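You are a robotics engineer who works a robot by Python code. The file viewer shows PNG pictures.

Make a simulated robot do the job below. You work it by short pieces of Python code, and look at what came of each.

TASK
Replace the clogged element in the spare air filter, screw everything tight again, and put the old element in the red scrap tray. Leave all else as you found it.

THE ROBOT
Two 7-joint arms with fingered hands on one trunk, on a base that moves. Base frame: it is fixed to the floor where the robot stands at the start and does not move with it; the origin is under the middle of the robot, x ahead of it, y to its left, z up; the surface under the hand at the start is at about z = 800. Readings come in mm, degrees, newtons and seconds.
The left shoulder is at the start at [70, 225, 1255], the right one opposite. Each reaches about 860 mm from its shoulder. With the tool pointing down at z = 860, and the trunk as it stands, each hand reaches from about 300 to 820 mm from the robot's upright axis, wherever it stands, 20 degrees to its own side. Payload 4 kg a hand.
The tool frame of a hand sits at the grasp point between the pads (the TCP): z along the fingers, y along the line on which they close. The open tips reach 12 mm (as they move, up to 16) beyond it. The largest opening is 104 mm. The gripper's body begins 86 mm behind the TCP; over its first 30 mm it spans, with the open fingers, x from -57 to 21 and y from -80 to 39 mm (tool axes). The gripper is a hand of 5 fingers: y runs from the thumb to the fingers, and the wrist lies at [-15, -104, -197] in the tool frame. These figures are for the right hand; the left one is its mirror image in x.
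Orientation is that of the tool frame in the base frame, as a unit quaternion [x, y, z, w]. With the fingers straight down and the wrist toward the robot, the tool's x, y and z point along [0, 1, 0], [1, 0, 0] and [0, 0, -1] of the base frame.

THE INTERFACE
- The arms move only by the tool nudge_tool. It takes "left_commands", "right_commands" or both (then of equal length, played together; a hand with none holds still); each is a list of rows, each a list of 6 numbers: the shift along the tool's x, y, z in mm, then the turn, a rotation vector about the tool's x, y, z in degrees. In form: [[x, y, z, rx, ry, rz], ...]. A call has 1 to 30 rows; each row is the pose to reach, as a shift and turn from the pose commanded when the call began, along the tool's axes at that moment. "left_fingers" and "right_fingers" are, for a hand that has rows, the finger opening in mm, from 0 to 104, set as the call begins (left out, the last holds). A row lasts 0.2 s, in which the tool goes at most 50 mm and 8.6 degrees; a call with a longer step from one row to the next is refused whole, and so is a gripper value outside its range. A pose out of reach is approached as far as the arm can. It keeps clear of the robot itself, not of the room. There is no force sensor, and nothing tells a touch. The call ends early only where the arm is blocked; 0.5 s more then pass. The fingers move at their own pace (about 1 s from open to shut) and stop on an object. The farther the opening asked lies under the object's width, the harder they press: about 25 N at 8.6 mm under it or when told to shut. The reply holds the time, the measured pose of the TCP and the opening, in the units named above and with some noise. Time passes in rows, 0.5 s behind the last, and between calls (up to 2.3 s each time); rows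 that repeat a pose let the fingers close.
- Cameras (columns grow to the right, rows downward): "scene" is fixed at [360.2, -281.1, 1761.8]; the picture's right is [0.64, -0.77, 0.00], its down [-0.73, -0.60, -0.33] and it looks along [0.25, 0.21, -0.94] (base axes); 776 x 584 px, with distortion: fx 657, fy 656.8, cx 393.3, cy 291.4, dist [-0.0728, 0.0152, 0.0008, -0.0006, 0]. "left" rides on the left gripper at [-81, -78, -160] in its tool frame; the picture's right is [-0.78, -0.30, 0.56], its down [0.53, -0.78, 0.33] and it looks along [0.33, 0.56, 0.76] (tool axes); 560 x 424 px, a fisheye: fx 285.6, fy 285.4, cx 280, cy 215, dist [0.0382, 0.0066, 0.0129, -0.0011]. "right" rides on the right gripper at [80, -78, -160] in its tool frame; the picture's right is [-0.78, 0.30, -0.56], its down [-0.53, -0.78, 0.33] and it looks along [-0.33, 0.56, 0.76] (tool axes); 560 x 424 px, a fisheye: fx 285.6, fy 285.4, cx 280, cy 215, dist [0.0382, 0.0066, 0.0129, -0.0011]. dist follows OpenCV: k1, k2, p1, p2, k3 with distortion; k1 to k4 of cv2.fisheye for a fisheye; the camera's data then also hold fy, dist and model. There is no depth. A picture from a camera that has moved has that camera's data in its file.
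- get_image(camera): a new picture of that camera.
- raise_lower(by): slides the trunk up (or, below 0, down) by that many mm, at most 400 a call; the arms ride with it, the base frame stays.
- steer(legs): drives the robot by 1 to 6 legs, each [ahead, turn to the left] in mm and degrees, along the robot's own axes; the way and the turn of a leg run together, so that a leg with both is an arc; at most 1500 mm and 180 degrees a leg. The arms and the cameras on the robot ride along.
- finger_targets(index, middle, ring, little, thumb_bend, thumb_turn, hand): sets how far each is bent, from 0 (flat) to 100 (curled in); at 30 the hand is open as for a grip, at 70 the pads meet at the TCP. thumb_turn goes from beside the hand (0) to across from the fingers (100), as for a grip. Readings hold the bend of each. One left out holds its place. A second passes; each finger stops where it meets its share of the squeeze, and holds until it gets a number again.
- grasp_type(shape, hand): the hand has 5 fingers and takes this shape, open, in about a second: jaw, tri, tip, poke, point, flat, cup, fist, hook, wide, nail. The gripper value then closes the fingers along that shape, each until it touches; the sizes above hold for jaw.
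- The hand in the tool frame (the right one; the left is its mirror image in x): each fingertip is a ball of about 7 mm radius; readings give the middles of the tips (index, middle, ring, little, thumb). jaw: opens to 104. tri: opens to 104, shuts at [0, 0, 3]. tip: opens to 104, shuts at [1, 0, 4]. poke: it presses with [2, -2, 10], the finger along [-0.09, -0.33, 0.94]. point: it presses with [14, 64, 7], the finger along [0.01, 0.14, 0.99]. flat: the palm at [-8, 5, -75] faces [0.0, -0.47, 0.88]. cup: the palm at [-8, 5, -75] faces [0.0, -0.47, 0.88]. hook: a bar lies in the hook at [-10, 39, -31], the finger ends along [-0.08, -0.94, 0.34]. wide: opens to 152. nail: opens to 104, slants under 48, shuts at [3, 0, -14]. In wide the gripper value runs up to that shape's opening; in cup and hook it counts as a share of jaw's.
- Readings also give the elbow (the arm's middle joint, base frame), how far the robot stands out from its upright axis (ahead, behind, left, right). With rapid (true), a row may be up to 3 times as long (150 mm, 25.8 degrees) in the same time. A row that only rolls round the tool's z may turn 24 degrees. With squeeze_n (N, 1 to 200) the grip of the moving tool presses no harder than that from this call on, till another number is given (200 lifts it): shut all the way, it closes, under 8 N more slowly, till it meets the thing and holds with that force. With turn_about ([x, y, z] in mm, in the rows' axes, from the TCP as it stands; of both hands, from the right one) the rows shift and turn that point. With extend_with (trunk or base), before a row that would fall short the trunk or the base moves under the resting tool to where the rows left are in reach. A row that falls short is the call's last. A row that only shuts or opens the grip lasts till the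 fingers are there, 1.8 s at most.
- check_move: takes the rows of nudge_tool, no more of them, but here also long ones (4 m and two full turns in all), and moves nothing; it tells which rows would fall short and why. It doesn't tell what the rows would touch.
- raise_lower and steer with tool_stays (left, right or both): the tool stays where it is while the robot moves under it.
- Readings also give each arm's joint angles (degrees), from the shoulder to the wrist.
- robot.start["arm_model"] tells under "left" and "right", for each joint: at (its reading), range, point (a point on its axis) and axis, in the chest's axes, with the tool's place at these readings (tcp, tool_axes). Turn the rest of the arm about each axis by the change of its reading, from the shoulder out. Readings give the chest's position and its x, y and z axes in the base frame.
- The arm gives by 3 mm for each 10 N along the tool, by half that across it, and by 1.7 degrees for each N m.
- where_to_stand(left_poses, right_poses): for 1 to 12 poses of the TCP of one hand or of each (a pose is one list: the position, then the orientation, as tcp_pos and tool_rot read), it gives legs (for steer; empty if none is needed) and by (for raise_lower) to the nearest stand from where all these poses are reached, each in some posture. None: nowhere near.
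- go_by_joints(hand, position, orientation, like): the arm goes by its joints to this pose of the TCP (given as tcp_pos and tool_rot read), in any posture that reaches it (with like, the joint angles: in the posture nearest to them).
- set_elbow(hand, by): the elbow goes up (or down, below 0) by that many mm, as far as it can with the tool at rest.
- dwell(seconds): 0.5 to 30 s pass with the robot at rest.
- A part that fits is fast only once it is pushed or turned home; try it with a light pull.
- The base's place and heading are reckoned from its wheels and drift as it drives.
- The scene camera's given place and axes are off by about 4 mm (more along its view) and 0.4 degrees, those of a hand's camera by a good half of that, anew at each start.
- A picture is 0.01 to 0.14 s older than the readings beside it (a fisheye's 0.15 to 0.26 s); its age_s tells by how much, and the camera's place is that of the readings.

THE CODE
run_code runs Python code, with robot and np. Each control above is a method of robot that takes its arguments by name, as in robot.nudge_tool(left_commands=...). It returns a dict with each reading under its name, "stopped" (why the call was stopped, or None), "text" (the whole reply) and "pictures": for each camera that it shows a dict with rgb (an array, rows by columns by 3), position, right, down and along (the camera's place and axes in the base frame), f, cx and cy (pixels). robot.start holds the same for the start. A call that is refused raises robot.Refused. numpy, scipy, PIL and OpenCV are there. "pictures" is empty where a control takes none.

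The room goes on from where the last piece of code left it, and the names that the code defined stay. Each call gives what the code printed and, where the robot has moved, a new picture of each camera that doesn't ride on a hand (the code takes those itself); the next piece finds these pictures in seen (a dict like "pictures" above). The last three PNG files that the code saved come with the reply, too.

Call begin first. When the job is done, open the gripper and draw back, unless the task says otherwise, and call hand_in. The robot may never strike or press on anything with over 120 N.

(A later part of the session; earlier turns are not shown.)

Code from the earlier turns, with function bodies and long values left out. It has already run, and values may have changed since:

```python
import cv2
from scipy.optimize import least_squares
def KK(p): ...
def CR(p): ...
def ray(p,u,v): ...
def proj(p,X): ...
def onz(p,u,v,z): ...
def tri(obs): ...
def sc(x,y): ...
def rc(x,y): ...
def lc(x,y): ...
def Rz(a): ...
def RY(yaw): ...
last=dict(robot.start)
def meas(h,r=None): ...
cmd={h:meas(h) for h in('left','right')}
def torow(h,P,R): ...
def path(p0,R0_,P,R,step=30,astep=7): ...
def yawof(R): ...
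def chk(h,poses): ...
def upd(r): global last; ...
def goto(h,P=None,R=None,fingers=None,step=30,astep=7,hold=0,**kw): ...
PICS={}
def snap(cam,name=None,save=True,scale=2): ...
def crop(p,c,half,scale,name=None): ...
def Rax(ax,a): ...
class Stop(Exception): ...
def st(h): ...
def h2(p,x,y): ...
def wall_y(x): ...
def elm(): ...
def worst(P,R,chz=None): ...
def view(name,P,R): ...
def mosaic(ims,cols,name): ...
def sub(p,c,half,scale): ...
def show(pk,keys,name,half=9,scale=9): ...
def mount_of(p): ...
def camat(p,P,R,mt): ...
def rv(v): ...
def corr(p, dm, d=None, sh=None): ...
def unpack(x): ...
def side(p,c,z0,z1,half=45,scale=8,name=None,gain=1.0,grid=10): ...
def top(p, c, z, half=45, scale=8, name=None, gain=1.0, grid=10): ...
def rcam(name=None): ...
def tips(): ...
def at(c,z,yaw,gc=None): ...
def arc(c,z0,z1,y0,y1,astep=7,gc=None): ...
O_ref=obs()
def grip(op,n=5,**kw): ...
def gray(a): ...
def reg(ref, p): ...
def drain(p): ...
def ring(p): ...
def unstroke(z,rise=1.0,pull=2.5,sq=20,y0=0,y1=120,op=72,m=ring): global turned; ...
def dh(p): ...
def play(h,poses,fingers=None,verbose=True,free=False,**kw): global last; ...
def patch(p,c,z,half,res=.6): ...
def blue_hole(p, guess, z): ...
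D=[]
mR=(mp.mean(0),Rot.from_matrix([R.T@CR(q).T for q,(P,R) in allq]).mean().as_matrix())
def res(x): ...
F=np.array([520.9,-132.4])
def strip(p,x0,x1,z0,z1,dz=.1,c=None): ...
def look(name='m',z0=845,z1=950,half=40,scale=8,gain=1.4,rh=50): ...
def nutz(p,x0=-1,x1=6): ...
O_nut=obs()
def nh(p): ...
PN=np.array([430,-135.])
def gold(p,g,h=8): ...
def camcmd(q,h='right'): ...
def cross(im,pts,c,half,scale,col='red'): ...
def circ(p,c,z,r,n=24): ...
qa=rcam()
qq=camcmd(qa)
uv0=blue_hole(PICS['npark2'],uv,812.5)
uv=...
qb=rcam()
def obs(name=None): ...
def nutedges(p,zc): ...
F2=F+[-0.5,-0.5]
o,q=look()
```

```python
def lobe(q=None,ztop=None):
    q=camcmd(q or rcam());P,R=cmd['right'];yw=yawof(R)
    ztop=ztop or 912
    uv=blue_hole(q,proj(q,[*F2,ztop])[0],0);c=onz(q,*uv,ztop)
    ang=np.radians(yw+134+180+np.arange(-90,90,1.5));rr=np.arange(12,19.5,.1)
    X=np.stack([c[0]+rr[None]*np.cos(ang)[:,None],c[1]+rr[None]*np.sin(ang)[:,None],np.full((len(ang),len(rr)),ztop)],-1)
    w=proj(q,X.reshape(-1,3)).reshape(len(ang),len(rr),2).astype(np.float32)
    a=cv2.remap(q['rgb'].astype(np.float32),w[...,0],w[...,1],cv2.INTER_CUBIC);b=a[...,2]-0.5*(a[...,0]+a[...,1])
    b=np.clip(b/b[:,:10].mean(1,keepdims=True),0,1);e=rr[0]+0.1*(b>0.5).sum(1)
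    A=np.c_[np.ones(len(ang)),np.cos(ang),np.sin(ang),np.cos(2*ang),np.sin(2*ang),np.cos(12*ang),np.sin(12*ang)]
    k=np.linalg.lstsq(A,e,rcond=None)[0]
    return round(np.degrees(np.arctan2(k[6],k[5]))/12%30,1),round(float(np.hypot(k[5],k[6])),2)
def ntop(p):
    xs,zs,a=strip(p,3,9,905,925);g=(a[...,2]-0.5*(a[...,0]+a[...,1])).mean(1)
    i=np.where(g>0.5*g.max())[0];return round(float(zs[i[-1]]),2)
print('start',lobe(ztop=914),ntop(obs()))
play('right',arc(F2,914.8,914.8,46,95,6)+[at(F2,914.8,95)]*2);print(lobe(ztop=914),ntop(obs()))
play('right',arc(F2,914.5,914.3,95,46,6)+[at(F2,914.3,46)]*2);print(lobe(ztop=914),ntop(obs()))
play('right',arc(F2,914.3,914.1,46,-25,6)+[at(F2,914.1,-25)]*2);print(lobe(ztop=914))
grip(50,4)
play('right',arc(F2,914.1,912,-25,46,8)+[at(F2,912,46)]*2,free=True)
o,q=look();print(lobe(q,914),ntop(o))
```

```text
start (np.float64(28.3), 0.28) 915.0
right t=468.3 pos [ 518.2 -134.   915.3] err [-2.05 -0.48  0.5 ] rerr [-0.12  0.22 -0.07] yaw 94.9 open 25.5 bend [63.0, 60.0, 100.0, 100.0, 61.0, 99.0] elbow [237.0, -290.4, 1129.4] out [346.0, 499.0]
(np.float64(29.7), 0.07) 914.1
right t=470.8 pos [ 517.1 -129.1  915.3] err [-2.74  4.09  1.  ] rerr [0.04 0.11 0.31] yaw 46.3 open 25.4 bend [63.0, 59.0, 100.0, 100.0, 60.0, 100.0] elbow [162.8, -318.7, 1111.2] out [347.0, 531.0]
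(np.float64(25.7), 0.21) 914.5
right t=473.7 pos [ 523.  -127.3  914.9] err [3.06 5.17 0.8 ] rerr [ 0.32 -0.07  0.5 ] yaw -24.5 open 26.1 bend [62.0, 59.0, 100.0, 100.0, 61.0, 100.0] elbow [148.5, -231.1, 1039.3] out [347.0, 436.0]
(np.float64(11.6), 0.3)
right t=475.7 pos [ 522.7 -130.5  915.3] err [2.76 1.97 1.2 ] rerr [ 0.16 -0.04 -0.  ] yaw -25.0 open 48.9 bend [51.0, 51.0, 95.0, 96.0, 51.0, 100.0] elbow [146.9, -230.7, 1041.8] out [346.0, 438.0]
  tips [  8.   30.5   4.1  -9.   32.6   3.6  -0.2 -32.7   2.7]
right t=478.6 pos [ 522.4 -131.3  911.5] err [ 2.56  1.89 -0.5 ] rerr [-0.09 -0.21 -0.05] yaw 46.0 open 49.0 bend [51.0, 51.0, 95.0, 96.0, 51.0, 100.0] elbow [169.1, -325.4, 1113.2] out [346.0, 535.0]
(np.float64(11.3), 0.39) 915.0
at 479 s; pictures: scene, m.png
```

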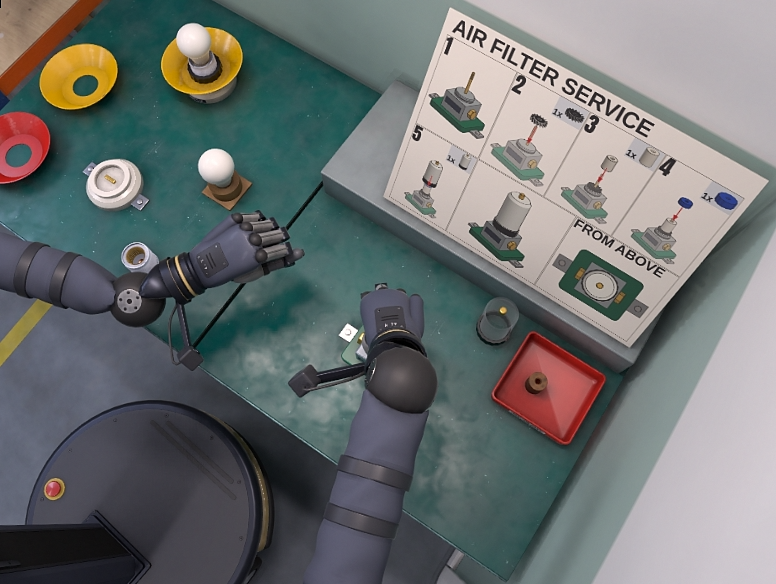

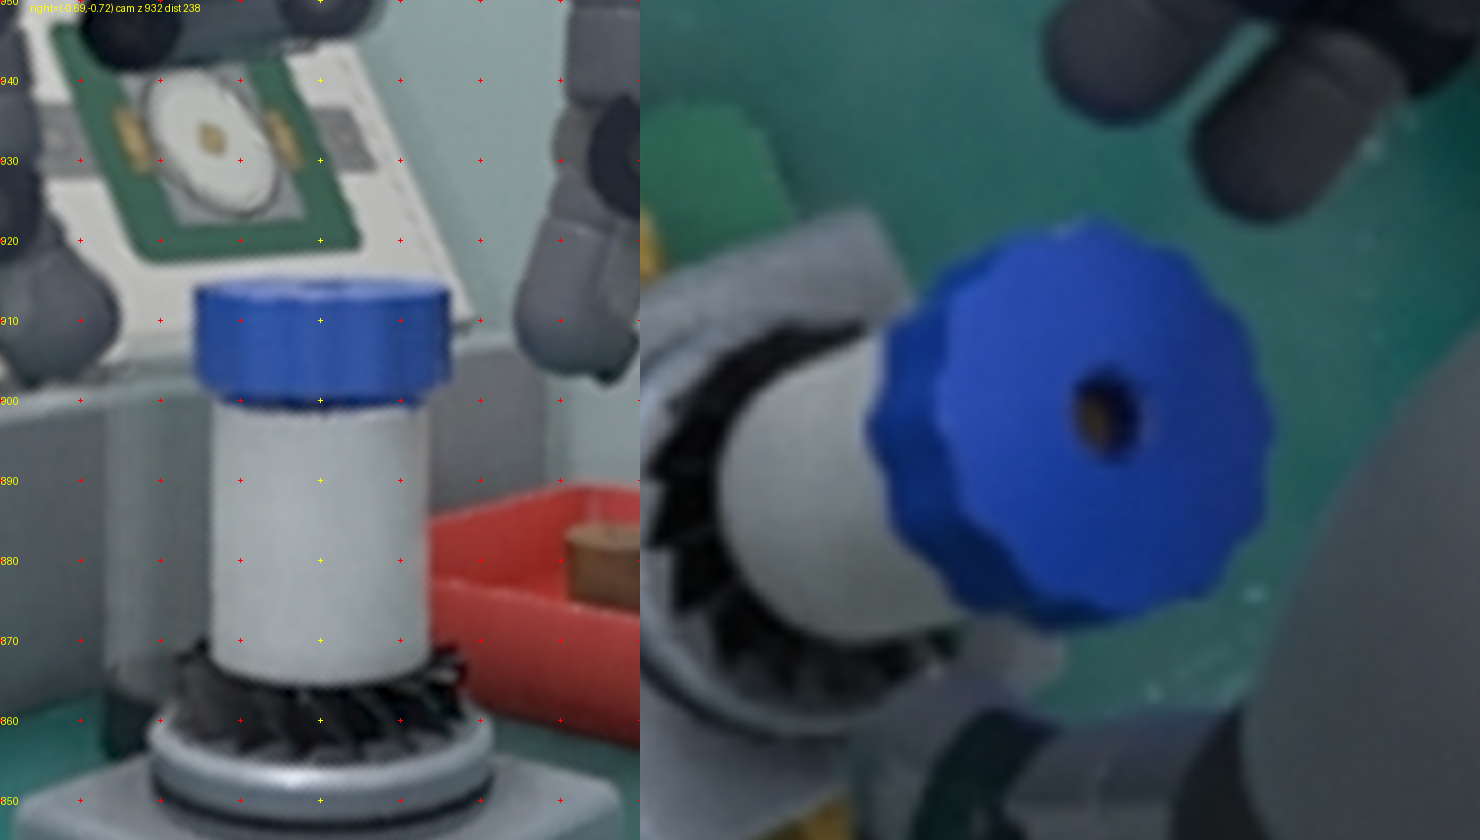

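```python
D2=[];y=46
for yw in(-25,10,46,80,110,60,20):
    play('right',arc(F2,912,912,y,yw,8)+[at(F2,912,yw)]*2,free=True,verbose=False);y=yw
    q=rcam();qq=camcmd(q);uv=blue_hole(q,proj(qq,[*F2,913])[0],0);D2.append((yw,uv,q,cmd['right']))
    print(yw,uv,onz(qq,*uv,912.8)[:2]-F2,lobe(q,913),meas('right')[0]-cmd['right'][0])
def res(x):
    mt=(mR[0]+np.r_[x[2:4],0],mR[1])
    return np.concatenate([proj(camat(q,P,R,mt),[x[0],x[1],912.8])[0]-uv for yw,uv,q,(P,R) in D2])
s=least_squares(res,[*F,0,0]);print(s.x,s.x[:2]-F2,s.fun.reshape(-1,2))
```

```text
-25 [277.68 264.6 ] [ 0.42 -1.65] (np.float64(12.4), 0.36) [0.56 1.67 0.7 ]
10 [276.47 262.76] [1.78 0.31] (np.float64(12.3), 0.37) [1.23 1.01 0.9 ]
46 [277.68 265.22] [ 1.53 -0.54] (np.float64(11.4), 0.36) [1.36 1.19 0.5 ]
80 [277.1  266.89] [ 1.34 -0.87] (np.float64(11.4), 0.37) [1.3  2.06 1.  ]
110 [276.66 266.44] [ 1.16 -0.12] (np.float64(11.6), 0.34) [0.98 1.33 0.7 ]
60 [278.73 266.05] [ 2.38 -0.74] (np.float64(10.7), 0.41) [1.27 1.92 0.7 ]
20 [278.3  263.95] [ 2.19 -0.91] (np.float64(10.9), 0.37) [ 1.43  0.42 -0.6 ]
[ 521.51 -133.44   -0.79   -1.12] [ 1.11 -0.54] [[-0.75 -1.21]
 [ 1.17  1.42]
 [ 0.22  0.06]
 [ 0.49 -0.68]
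 [ 0.3   0.25]
 [-0.9  -0.35]
 [-0.53  0.52]]
at 490 s; pictures: scene
```

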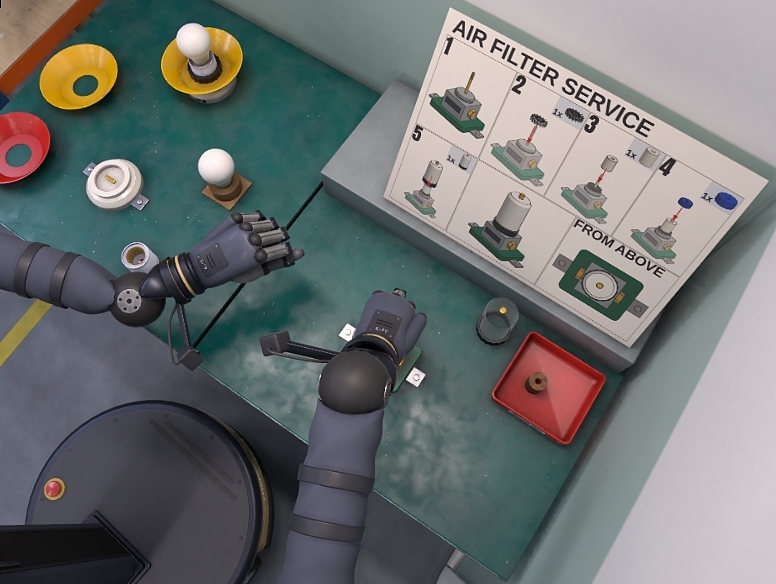

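```python
F=np.array([521.2,-133.0]);F2=F
def instroke(z,y0=95,y1=-15,sq=12,sink=0.8,op=50,astep=6,ymeas=46):
    yc=yawof(cmd['right'][1]);zc=cmd['right'][0][2]
    if abs(yc-y0)>.1: play('right',arc(F,zc,z,yc,y0,8),verbose=False)
    play('right',[at(F,z,y0)]*2,verbose=False)
    play('right',[at(F,z,y0)]*5,fingers=0,squeeze_n=sq,verbose=False)
    play('right',arc(F,z-.4,z-sink,y0,y1,astep)+[at(F,z-sink,y1)]*2)
    play('right',[at(F,z-sink,y1)]*4,fingers=op,verbose=False)
    play('right',arc(F,z-sink,z,y1,ymeas,8)+[at(F,z,ymeas)]*2,verbose=False)
z=911.8;ph=11.4;tin=74
for i in range(4):
    instroke(z);z-=.3;tin+=110
    l_=lobe(ztop=z+1);o=obs();print('in',tin,'lobe',l_,'expected',(ph-110)%30,'top',ntop(o),nutz(o,3,9))
    d=(l_[0]-(ph-110)+15)%30-15;ph=l_[0]
    if abs(d)>6: print('slipped',d);break
o,q=look()
```

```text
right t=499.8 pos [ 520.9 -132.1  909.1] err [ 0.23  0.55 -1.9 ] rerr [ 0.16 -0.02 -0.11] yaw -15.1 open 27.0 bend [61.0, 61.0, 100.0, 100.0, 59.0, 100.0] elbow [149.1, -267.2, 1060.4] out [346.0, 481.0]
in 184 lobe (np.float64(26.1), 0.37) expected 21.400000000000006 top 914.8 (899.4, 914.8)
right t=512.9 pos [ 521.5 -131.9  910.5] err [ 0.83  0.75 -0.2 ] rerr [ 0.21 -0.27 -0.11] yaw -15.1 open 25.2 bend [61.0, 61.0, 100.0, 100.0, 60.0, 100.0] elbow [151.7, -279.7, 1065.8] out [346.0, 490.0]
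in 294 lobe (np.float64(4.8), 0.34) expected 6.099999999999994 top 914.5 (899.1, 914.5)
right t=526.4 pos [ 521.9 -131.5  909.3] err [ 1.23  1.15 -1.1 ] rerr [-0.09 -0.07 -0.11] yaw -15.1 open 26.0 bend [60.0, 60.0, 100.0, 100.0, 60.0, 100.0] elbow [152.9, -288.1, 1073.7] out [346.0, 499.0]
in 404 lobe (np.float64(18.3), 0.38) expected 14.799999999999997 top 914.1 (899.1, 914.1)
right t=539.2 pos [ 523.2 -132.3  910.9] err [2.53 0.35 0.8 ] rerr [-0.04 -0.32 -0.27] yaw -15.3 open 25.8 bend [62.0, 62.0, 100.0, 100.0, 58.0, 100.0] elbow [160.1, -295.4, 1080.2] out [346.0, 506.0]
in 514 lobe (np.float64(28.8), 0.36) expected 28.299999999999997 top 913.9 (898.9, 913.9)
at 543 s; pictures: scene, m.png
```

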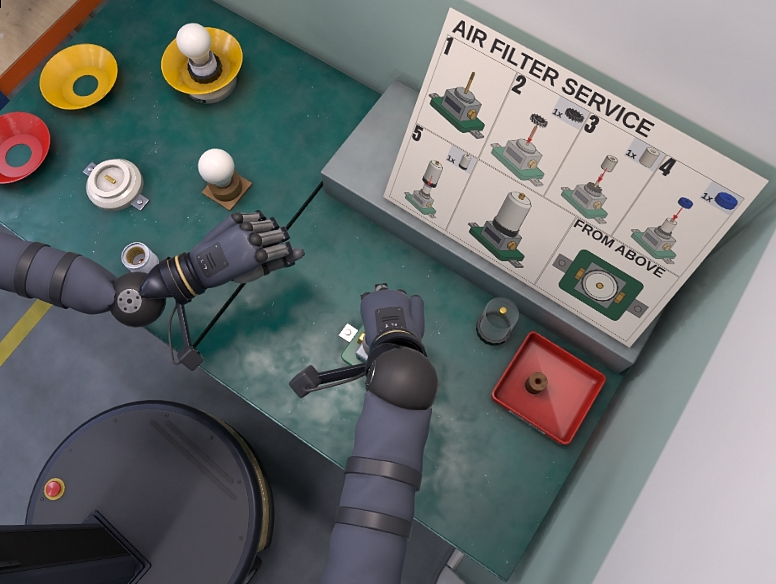

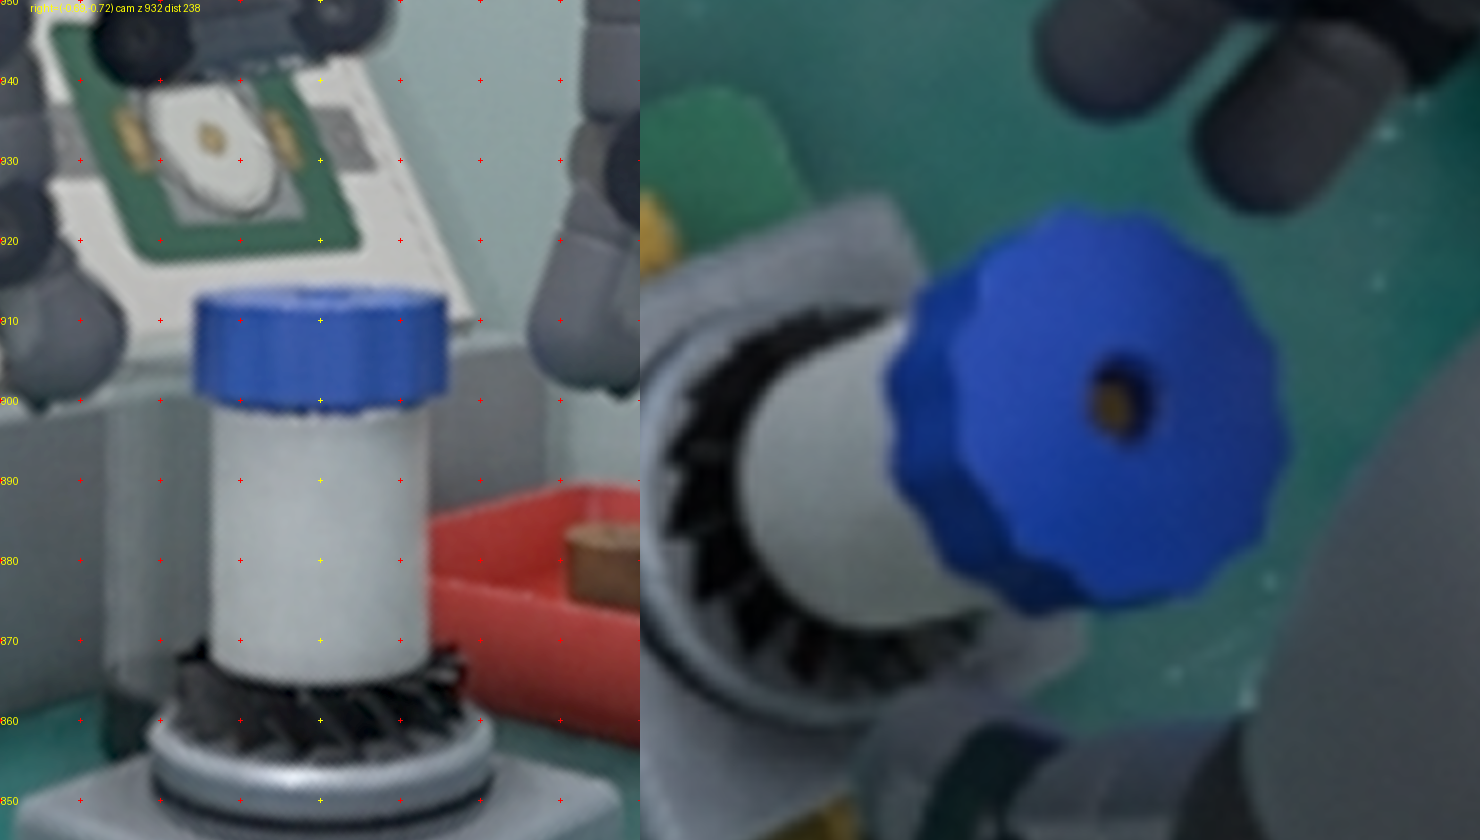

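```python
sv=cmd['right']
for yw,uv,q_,c_ in D[1:4]:
    cmd['right']=c_;print('orig',lobe(q_,910.8))
cmd['right']=sv
print('orig top',ntop(O_nut),ntop(O_ref))
for i in range(4):
    instroke(z);z-=.3;tin+=110
    l_=lobe(ztop=z+1);o=obs();print('in',tin,'lobe',l_,'expected',(ph-110)%30,'top',ntop(o),nutz(o,3,9))
    d=(l_[0]-(ph-110)+15)%30-15;ph=l_[0]
    if abs(d)>6: print('slipped',d);break
o,q=look()
```

```text
orig (np.float64(5.5), 0.33)
orig (np.float64(5.2), 0.35)
orig (np.float64(4.5), 0.39)
orig top 911.7 912.0
right t=551.9 pos [ 523.2 -131.5  910. ] err [2.53 1.15 0.2 ] rerr [ 0.15 -0.75 -0.27] yaw -15.3 open 23.5 bend [61.0, 61.0, 100.0, 100.0, 58.0, 100.0] elbow [160.5, -298.9, 1088.6] out [346.0, 512.0]
in 624 lobe (np.float64(7.2), 0.36) expected 8.799999999999997 top 913.6 (898.8, 913.6)
right t=564.7 pos [ 522.2 -131.6  910.4] err [1.53 1.05 0.9 ] rerr [-0.2  -0.3   0.05] yaw -15.0 open 25.8 bend [61.0, 61.0, 100.0, 100.0, 58.0, 100.0] elbow [168.2, -304.9, 1094.8] out [346.0, 518.0]
in 734 lobe (np.float64(20.5), 0.34) expected 17.200000000000003 top 913.2 (898.7, 913.1)
right t=577.7 pos [ 521.  -132.   909.9] err [0.33 0.65 0.7 ] rerr [ 0.35 -0.45 -0.27] yaw -15.3 open 26.1 bend [62.0, 61.0, 100.0, 100.0, 58.0, 100.0] elbow [169.2, -310.8, 1103.6] out [346.0, 524.0]
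in 844 lobe (np.float64(2.0), 0.38) expected 0.5 top 912.9 (898.3, 912.9)
right t=590.1 pos [ 522.9 -132.2  908.3] err [ 2.23  0.45 -0.6 ] rerr [-0.06 -0.48  0.21] yaw -14.8 open 24.4 bend [61.0, 62.0, 100.0, 100.0, 58.0, 100.0] elbow [176.4, -316.1, 1109.2] out [346.0, 529.0]
in 954 lobe (np.float64(11.3), 0.35) expected 12.0 top 912.6 (898.0, 912.6)
at 594 s; pictures: scene, m.png
```

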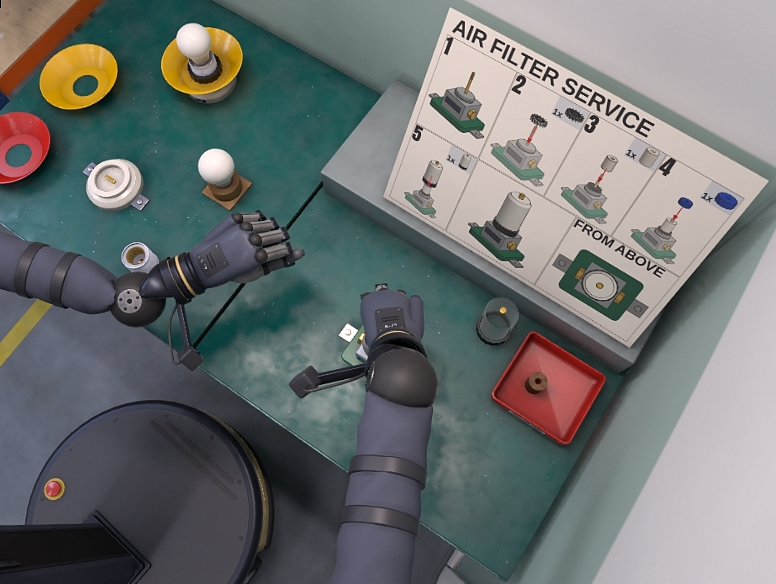

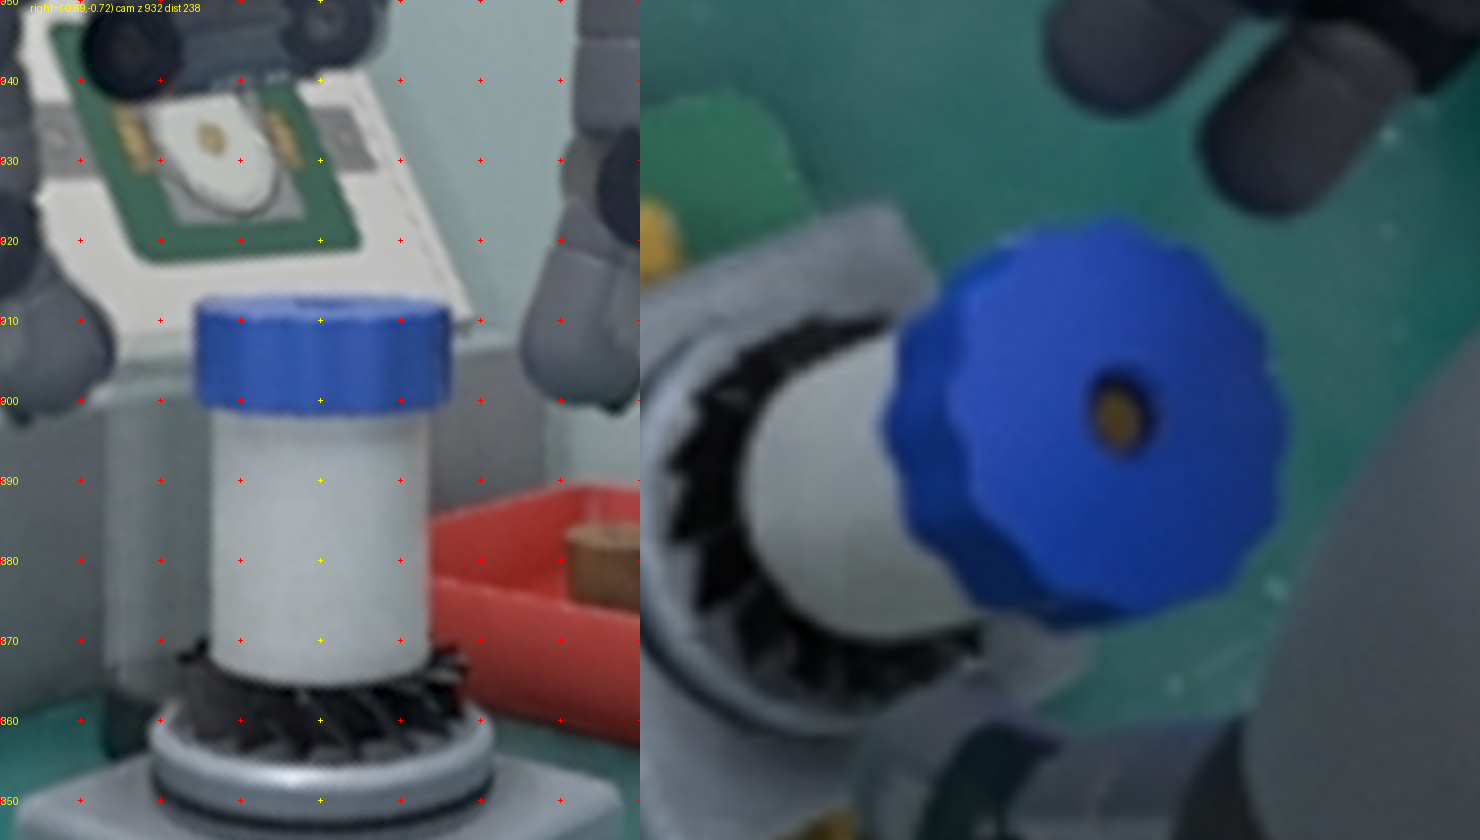

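```python
def fine(z,y0,y1,sq,stepd=12,m=lobe,op=50,stop=True):
    yc=yawof(cmd['right'][1]);zc=cmd['right'][0][2]
    if abs(yc-y0)>.1: play('right',arc(F,zc,z,yc,y0,8),verbose=False)
    play('right',[at(F,z,y0)]*2,verbose=False)
    play('right',[at(F,z,y0)]*6,fingers=0,squeeze_n=sq,verbose=False)
    y=y0;p0=m(ztop=911)[0];print('start',p0,tips()[[0,1,4],0]);lag=0
    while y-stepd>=y1-.1:
        play('right',arc(F,z-.3,z-.3,y,y-stepd,4)+[at(F,z-.3,y-stepd)]*2,verbose=False);y-=stepd
        p1,am=m(ztop=911);mv=(p0-p1+8)%30-8;p0=p1;P,R=meas('right')
        print('yaw',y,'twist %.2f'%(yawof(R)-y),'nut moved %.1f'%mv,'ph',p1,am,'err',P-cmd['right'][0],'tipx',tips()[[0,1,4],0],last['right_opening'])
        lag=lag+1 if mv<0.4*stepd else 0
        if stop and lag>=2: print('stopped turning');return True
    return False
z=909.5
tight=fine(z,70,-26,20)
o,q=look();print(ntop(o))
```

```text
start 11.2 [ 9.3 -8.9  0.6]
yaw 58 twist 0.06 nut moved 7.7 ph 3.5 0.35 err [ 1.79  2.7  -0.2 ] tipx [ 9.9 -7.9 -0.1] 21.9
yaw 46 twist 0.21 nut moved 10.6 ph 22.9 0.32 err [ 2.36  2.39 -0.3 ] tipx [ 9.9 -7.9 -0.1] 22.0
yaw 34 twist 0.05 nut moved 13.2 ph 9.7 0.32 err [ 2.41  2.67 -0.3 ] tipx [ 9.9 -7.9  0.5] 21.4
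yaw 22 twist 0.02 nut moved 10.6 ph 29.1 0.36 err [ 1.13  1.84 -0.1 ] tipx [ 9.9 -7.9 -1.2] 21.4
yaw 10 twist 0.14 nut moved 11.7 ph 17.4 0.3 err [ 1.23  1.91 -0.1 ] tipx [ 9.2 -7.9 -1.2] 21.9
yaw -2 twist 0.05 nut moved 11.2 ph 6.2 0.32 err [1.59 1.38 0.  ] tipx [ 9.2 -7.9  0. ] 21.9
yaw -14 twist 0.03 nut moved 10.9 ph 25.3 0.32 err [ 2.63  2.26 -0.6 ] tipx [ 9.2 -7.9  0. ] 21.4
yaw -26 twist 0.17 nut moved 10.8 ph 14.5 0.33 err [ 2.65  1.86 -0.5 ] tipx [ 9.2 -9.8  0.3] 21.5
925.0
at 607 s; pictures: scene, m.png
```

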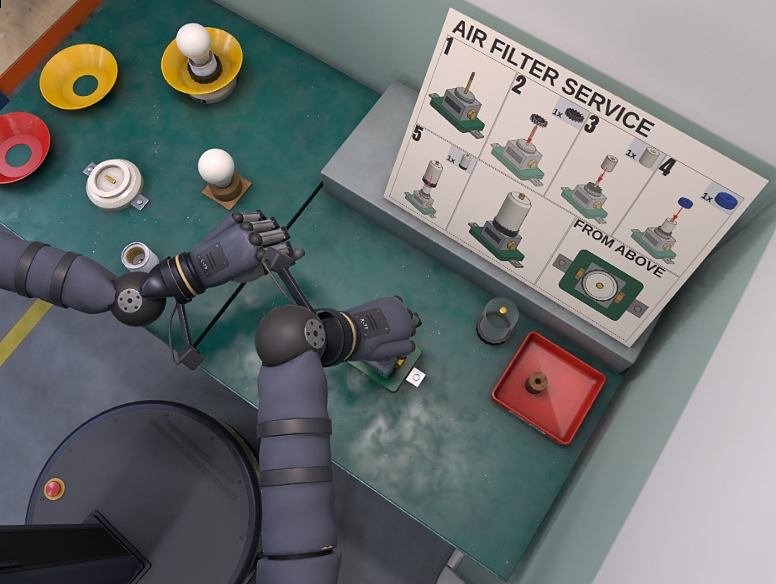

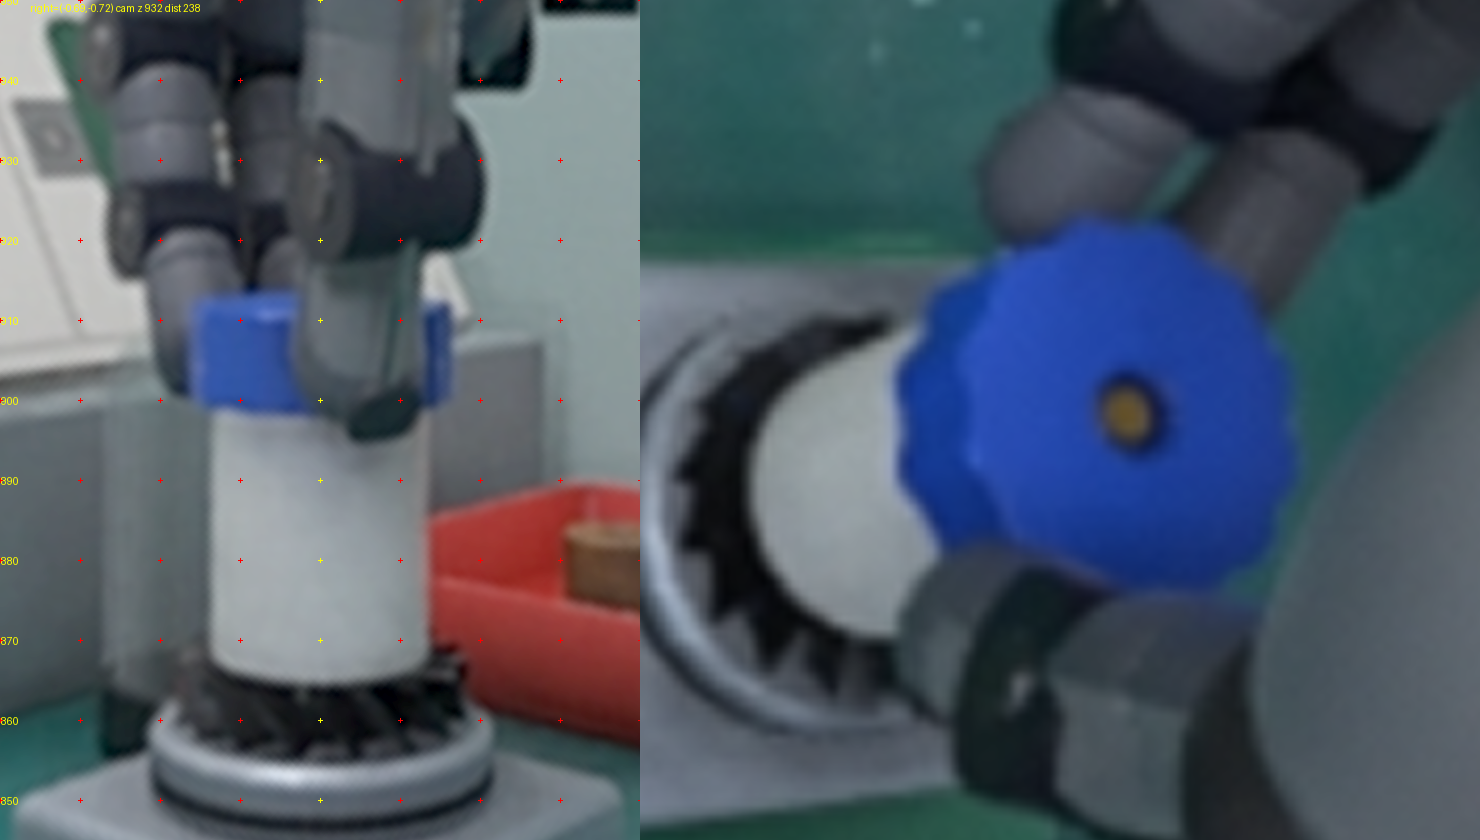

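```python
grip(50,4)
play('right',arc(F,z,z,-26,46,8)+[at(F,z,46)]*2);o=obs();print(ntop(o),nutz(o,3,9),lobe(ztop=911))
tight=fine(z,70,-26,20)
o,q=look()
```

```text
right t=608.6 pos [ 522.6 -130.9  910. ] err [1.85 1.66 0.8 ] rerr [ 0.02 -0.25  0.11] yaw -25.9 open 50.8 bend [50.0, 51.0, 95.0, 96.0, 51.0, 100.0] elbow [186.4, -302.0, 1105.7] out [346.0, 516.0]
  tips [  9.4  31.9   3.6  -9.3  33.6   3.7   0.  -33.2   3.8]
right t=610.9 pos [ 522.  -130.3  909.5] err [1.36 2.99 0.  ] rerr [-0.06  0.15 -0.05] yaw 46.0 open 50.8 bend [50.0, 51.0, 95.0, 96.0, 51.0, 100.0] elbow [194.8, -362.1, 1181.5] out [347.0, 567.0]
912.4 (897.7, 912.4) (np.float64(16.0), 0.36)
start 15.8 [10.2 -8.6  0.5]
yaw 58 twist 0.31 nut moved 3.3 ph 12.5 0.38 err [ 0.59  2.1  -0.1 ] tipx [ 8.7 -8.2 -2.7] 22.5
yaw 46 twist 0.57 nut moved 9.2 ph 3.3 0.35 err [0.86 1.69 0.3 ] tipx [ 10.2 -10.2   0.6] 21.3
yaw 34 twist 0.56 nut moved 9.2 ph 24.1 0.34 err [0.71 1.57 0.4 ] tipx [10.2 -9.4  0.6] 21.6
yaw 22 twist 0.27 nut moved 6.6 ph 17.5 0.22 err [ 0.63  3.54 -0.2 ] tipx [ 10.8 -10.1   6.3] 22.0
yaw 10 twist 0.30 nut moved 3.2 ph 14.3 0.24 err [1.43 7.61 0.1 ] tipx [ 8.9 -9.6 -0.2] 20.8
yaw -2 twist 0.38 nut moved 8.9 ph 5.4 0.12 err [2.19 9.38 1.  ] tipx [ 7.6 -8.4  2.2] 19.5
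yaw -14 twist 0.51 nut moved 11.7 ph 23.7 0.85 err [ 3.13 10.36 -0.9 ] tipx [ 9.3 -5.8 -2.1] 18.2
yaw -26 twist 0.52 nut moved -2.1 ph 25.8 0.6 err [ 7.45 12.76  2.  ] tipx [ 7.4 -7.3  6.3] 11.1
  obs shift [ 3.76 -3.45] 0.9864410164568467
at 625 s; pictures: scene, m.png
```

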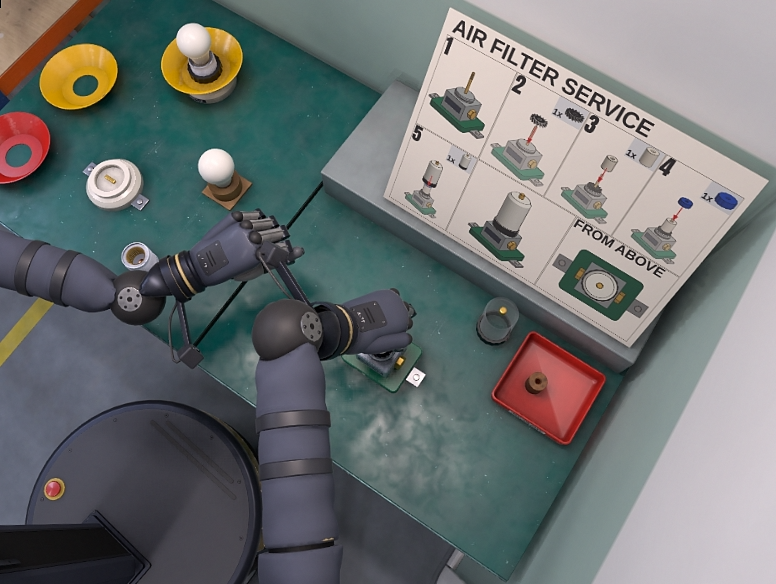

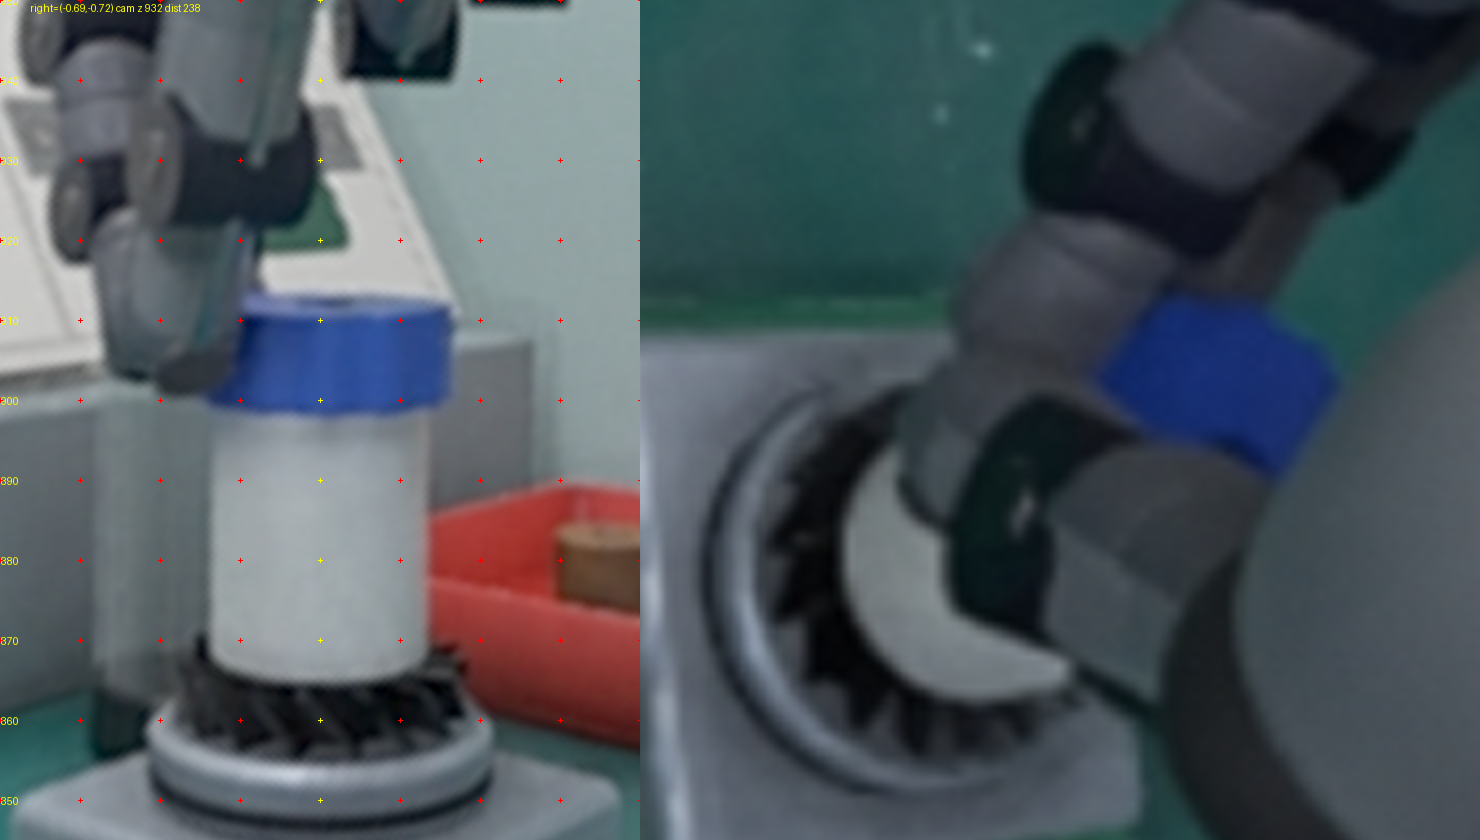

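```python
grip(54,6)
print(last['text'])
play('right',arc(F,z,z,-26,46,8)+[at(F,z,46)]*2,free=True)
o,q=look();print(ntop(o),nutz(o,3,9),lobe(q,911),blue_hole(q,(277,266),0))
```

```text
right t=627.5 pos [ 521.9 -129.3  910.2] err [1.15 3.26 1.  ] rerr [-0.1  -0.06  0.01] yaw -26.0 open 53.8 bend [49.0, 49.0, 95.0, 96.0, 50.0, 100.0] elbow [192.2, -306.1, 1111.8] out [346.0, 520.0]
  tips [  9.   33.8   3.7  -9.   34.2   3.3   0.3 -35.4   2.5]
time_s: 627.5
left_tcp_pos: [547.7, 39.2, 932.9]
left_tool_rot: [0.761, 0.43, 0.338, 0.347]
left_opening: 0.1
left_shape: fist
left_bend: [100.0, 100.0, 100.0, 100.0, 86.0, 85.0]
left_fingertips: [[-4.9, -4.8, -58.8], [8.7, -7.5, -57.2], [25.2, -10.3, -62.1], [37.0, -8.9, -67.1], [-20.4, 18.3, -20.0]]
left_joint angles: [25.8, 11.5, -72.2, 79.1, -81.5, -41.6, 100.3]
left_elbow: [207.8, 404.3, 1034.7]
right_tcp_pos: [521.9, -129.3, 910.2]
right_tool_rot: [0.848, 0.53, 0.0, 0.001]
right_opening: 53.8
right_shape: tri
right_bend: [49.0, 49.0, 95.0, 96.0, 50.0, 100.0]
right_fingertips: [[9.0, 33.8, 3.7], [-9.0, 34.2, 3.3], [-25.3, -6.6, -54.9], [-35.5, -8.3, -61.1], [0.3, -35.4, 2.5]]
right_joint angles: [28.6, 43.1, -49.2, 104.7, 13.5, -80.0, 74.0]
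right_elbow: [192.2, -306.1, 1111.8]
right joints allow a turn about the tool's z of: [110.0, -220.0]
trunk travel left (down, up): [-821.0, 119.0]
robot x, y, heading: [-5.5, 131.9, 0.1]
stands out: [593.0, 270.0, 346.0, 520.0]
chest position: [-11.4, 131.3, 1327.0]
chest axes: [[1.0, 0.0015, -0.0002], [-0.0015, 1.0, 0.0], [0.0002, 0.0, 1.0]]
right t=630.1 pos [ 520.6 -130.9  909.3] err [-0.04  2.39 -0.2 ] rerr [ 0.    0.   -0.05] yaw 46.0 open 53.8 bend [49.0, 49.0, 95.0, 96.0, 50.0, 100.0] elbow [198.4, -362.5, 1187.4] out [347.0, 568.0]
912.4 (897.6, 912.4) (np.float64(17.0), 0.38) [275.39 267.82]
at 630 s; pictures: scene, m.png
```

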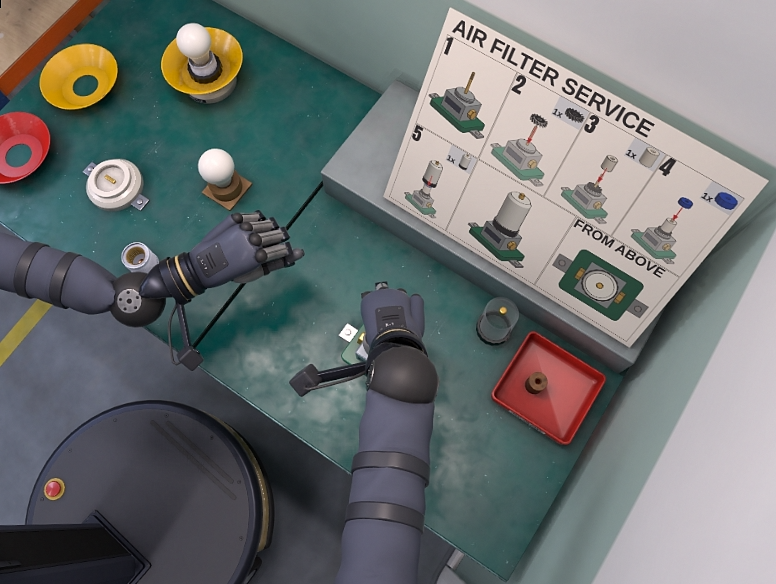

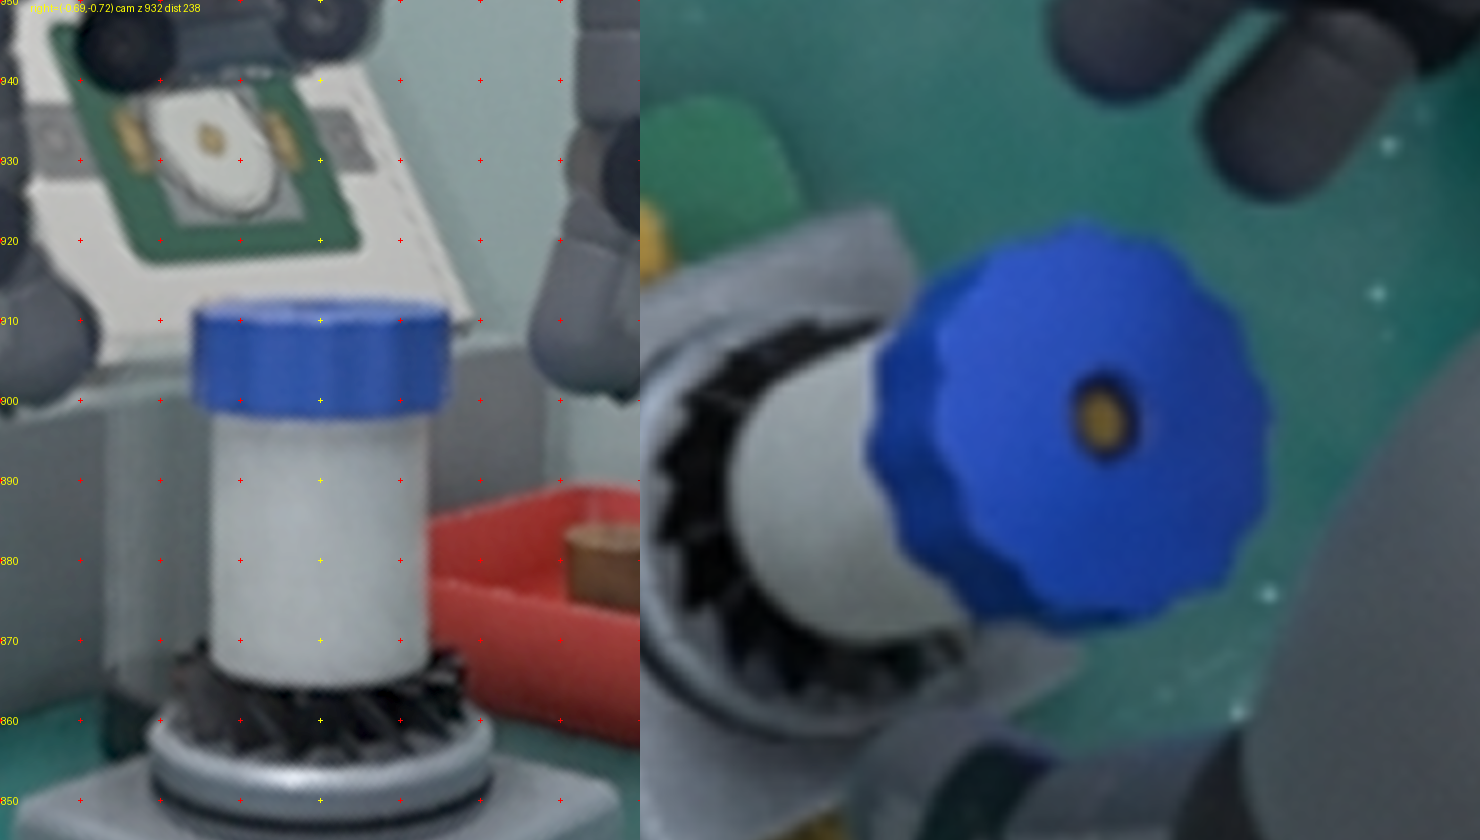

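```python
def nip(z,y0,n,sq,stepd=6,m=lobe,lim=3.5):
    yc=yawof(cmd['right'][1]);zc=cmd['right'][0][2]
    if abs(yc-y0)>.1: play('right',arc(F,zc,z,yc,y0,8),verbose=False)
    play('right',[at(F,z,y0)]*2,verbose=False)
    play('right',[at(F,z,y0)]*6,fingers=0,squeeze_n=sq,verbose=False)
    y=y0;print('start',m(),tips()[[0,1,4],0],last['right_opening'])
    for i in range(n):
        play('right',arc(F,z-.2,z-.2,y,y-stepd,3)+[at(F,z-.2,y-stepd)]*2,verbose=False);y-=stepd
        P,R=meas('right');e=P-cmd['right'][0]-[1.2,1.7,0]
        print('yaw',y,'twist %.2f'%(yawof(R)-y),'ph',m(),'err',e,'tipx',tips()[[0,1,4],0],last['right_opening'])
        if np.linalg.norm(e[:2])>lim: print('side load');break
    return y
y=nip(909.5,46,4,25,m=lambda:lobe(ztop=911))
grip(54,5)
play('right',arc(F,z,z,y,46,8)+[at(F,z,46)]*2,free=True)
o,q=look();print(ntop(o),nutz(o,3,9),lobe(q,911))
```

```text
start (np.float64(18.4), 0.32) [ 7.5 -9.6 -0.2] 20.7
yaw 40 twist 0.20 ph (np.float64(18.0), 0.33) err [ 0.39  1.43 -0.2 ] tipx [ 8.9 -8.5 -2.1] 20.6
yaw 34 twist 0.31 ph (np.float64(17.6), 0.38) err [ 0.91  1.27 -0.2 ] tipx [10.3 -8.5 -3. ] 19.3
yaw 28 twist 0.66 ph (np.float64(15.7), 0.39) err [ 0.62  1.61 -0.2 ] tipx [10.3 -8.2 -4.7] 19.3
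yaw 22 twist 0.75 ph (np.float64(13.3), 0.37) err [ 0.73  1.04 -0.2 ] tipx [10.3 -8.2 -2. ] 19.0
right t=639.7 pos [ 521.9 -131.4  908.3] err [ 1.33  1.64 -1.  ] rerr [ 0.29 -0.19  0.02] yaw 22.0 open 54.0 bend [49.0, 49.0, 95.0, 96.0, 50.0, 100.0] elbow [182.8, -359.2, 1176.9] out [346.0, 570.0]
  tips [  9.8  34.1   3.2  -9.5  34.2   4.3  -0.5 -35.4   3.5]
right t=640.8 pos [ 521.6 -131.7  909.8] err [0.96 1.59 0.3 ] rerr [ 0.11 -0.04 -0.16] yaw 45.8 open 54.0 bend [49.0, 49.0, 95.0, 96.0, 50.0, 100.0] elbow [197.3, -359.6, 1190.3] out [346.0, 569.0]
912.4 (897.6, 912.4) (np.float64(13.8), 0.36)
at 641 s; pictures: scene, m.png
```

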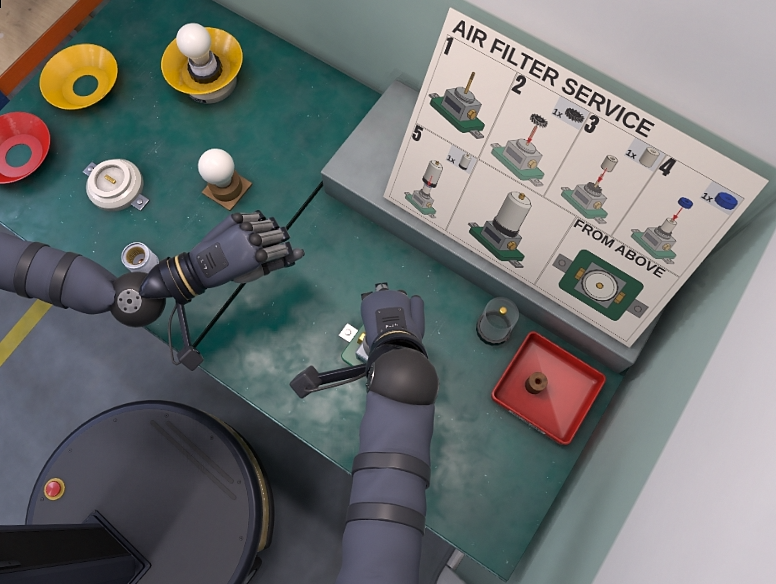

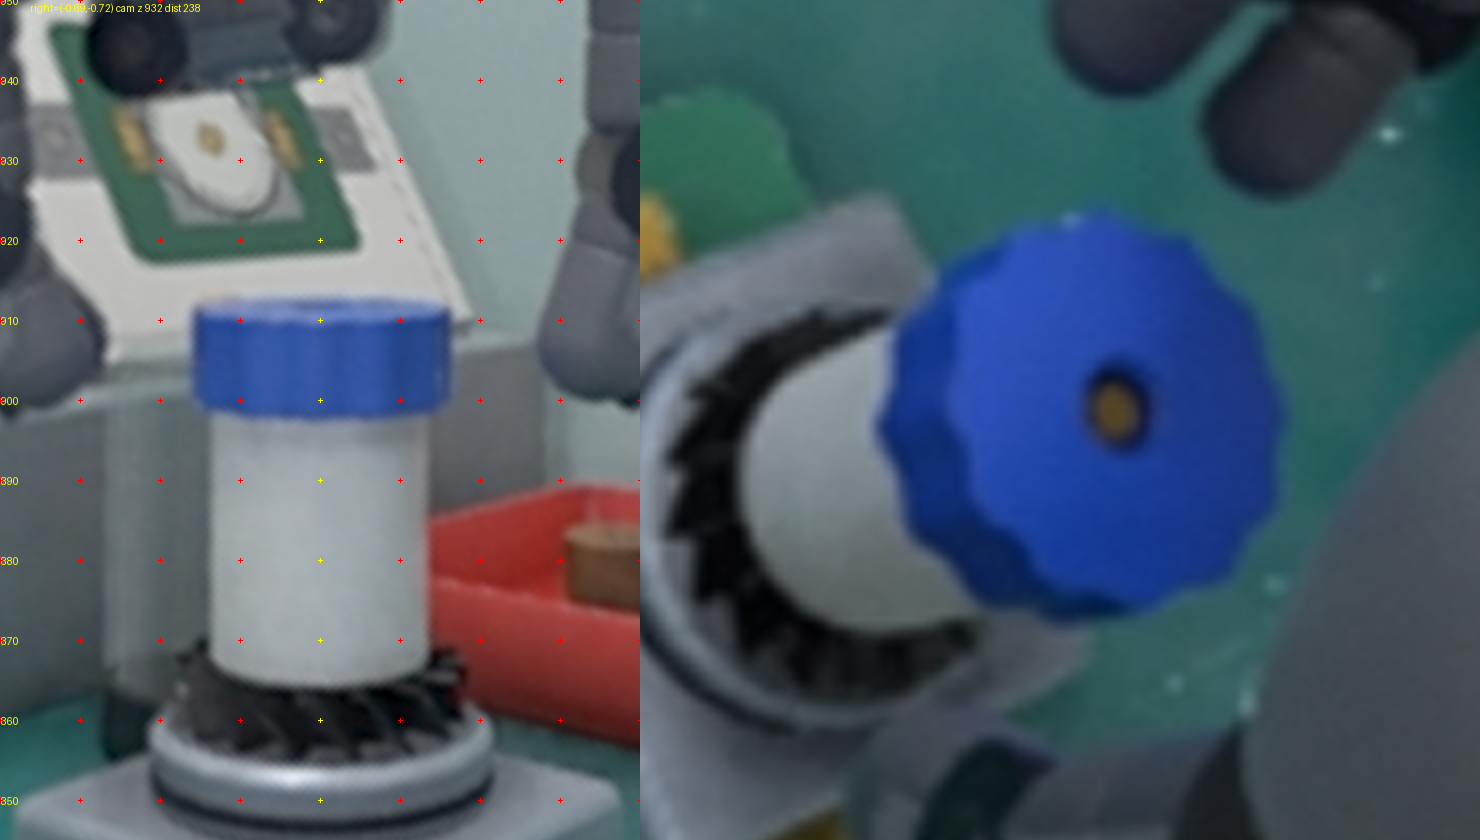

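```python
y=nip(909.3,56,6,25,m=lambda:lobe(ztop=911),lim=3.0)
grip(54,5)
play('right',arc(F,z,z,y,46,8)+[at(F,z,46)]*2,free=True)
o,q=look();print(ntop(o),nutz(o,3,9),lobe(q,911))
```

```text
start (np.float64(12.3), 0.35) [ 9.5 -9.3  0.1] 21.5
yaw 50 twist 0.27 ph (np.float64(11.9), 0.28) err [-0.56  1.93 -0.5 ] tipx [10.6 -8.6 -1.9] 20.5
yaw 44 twist 0.57 ph (np.float64(11.2), 0.26) err [ 0.07  1.17 -0.1 ] tipx [10.6 -7.8 -3.6] 20.1
yaw 38 twist 0.82 ph (np.float64(7.5), 0.28) err [ 0.3   1.01 -0.1 ] tipx [ 10.6 -10.3  -3.6] 20.2
yaw 32 twist 0.77 ph (np.float64(1.5), 0.27) err [0.71 0.55 0.7 ] tipx [10.6 -9.4 -1.9] 19.9
yaw 26 twist 0.15 ph (np.float64(27.8), 0.0) err [ 4.43  6.28 -0.1 ] tipx [  6.9 -11.2  14.3] 11.0
side load
right t=652.3 pos [ 522.5 -129.6  909.8] err [1.93 3.48 0.7 ] rerr [ 0.06  0.1  -0.01] yaw 26.0 open 55.6 bend [49.0, 49.0, 95.0, 96.0, 49.0, 100.0] elbow [190.6, -362.2, 1185.5] out [347.0, 570.0]
  tips [  8.4  34.2   4.8  -8.6  33.6   4.1  -0.2 -35.5   2.4]
right t=653.5 pos [ 521.9 -132.7  910.4] err [1.26 0.59 0.9 ] rerr [-0.15 -0.06 -0.05] yaw 46.0 open 55.6 bend [49.0, 49.0, 95.0, 96.0, 49.0, 100.0] elbow [201.5, -363.1, 1198.6] out [346.0, 569.0]
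912.7 (897.6, 912.6) (np.float64(28.8), 0.38)
at 653 s; pictures: scene, m.png
```

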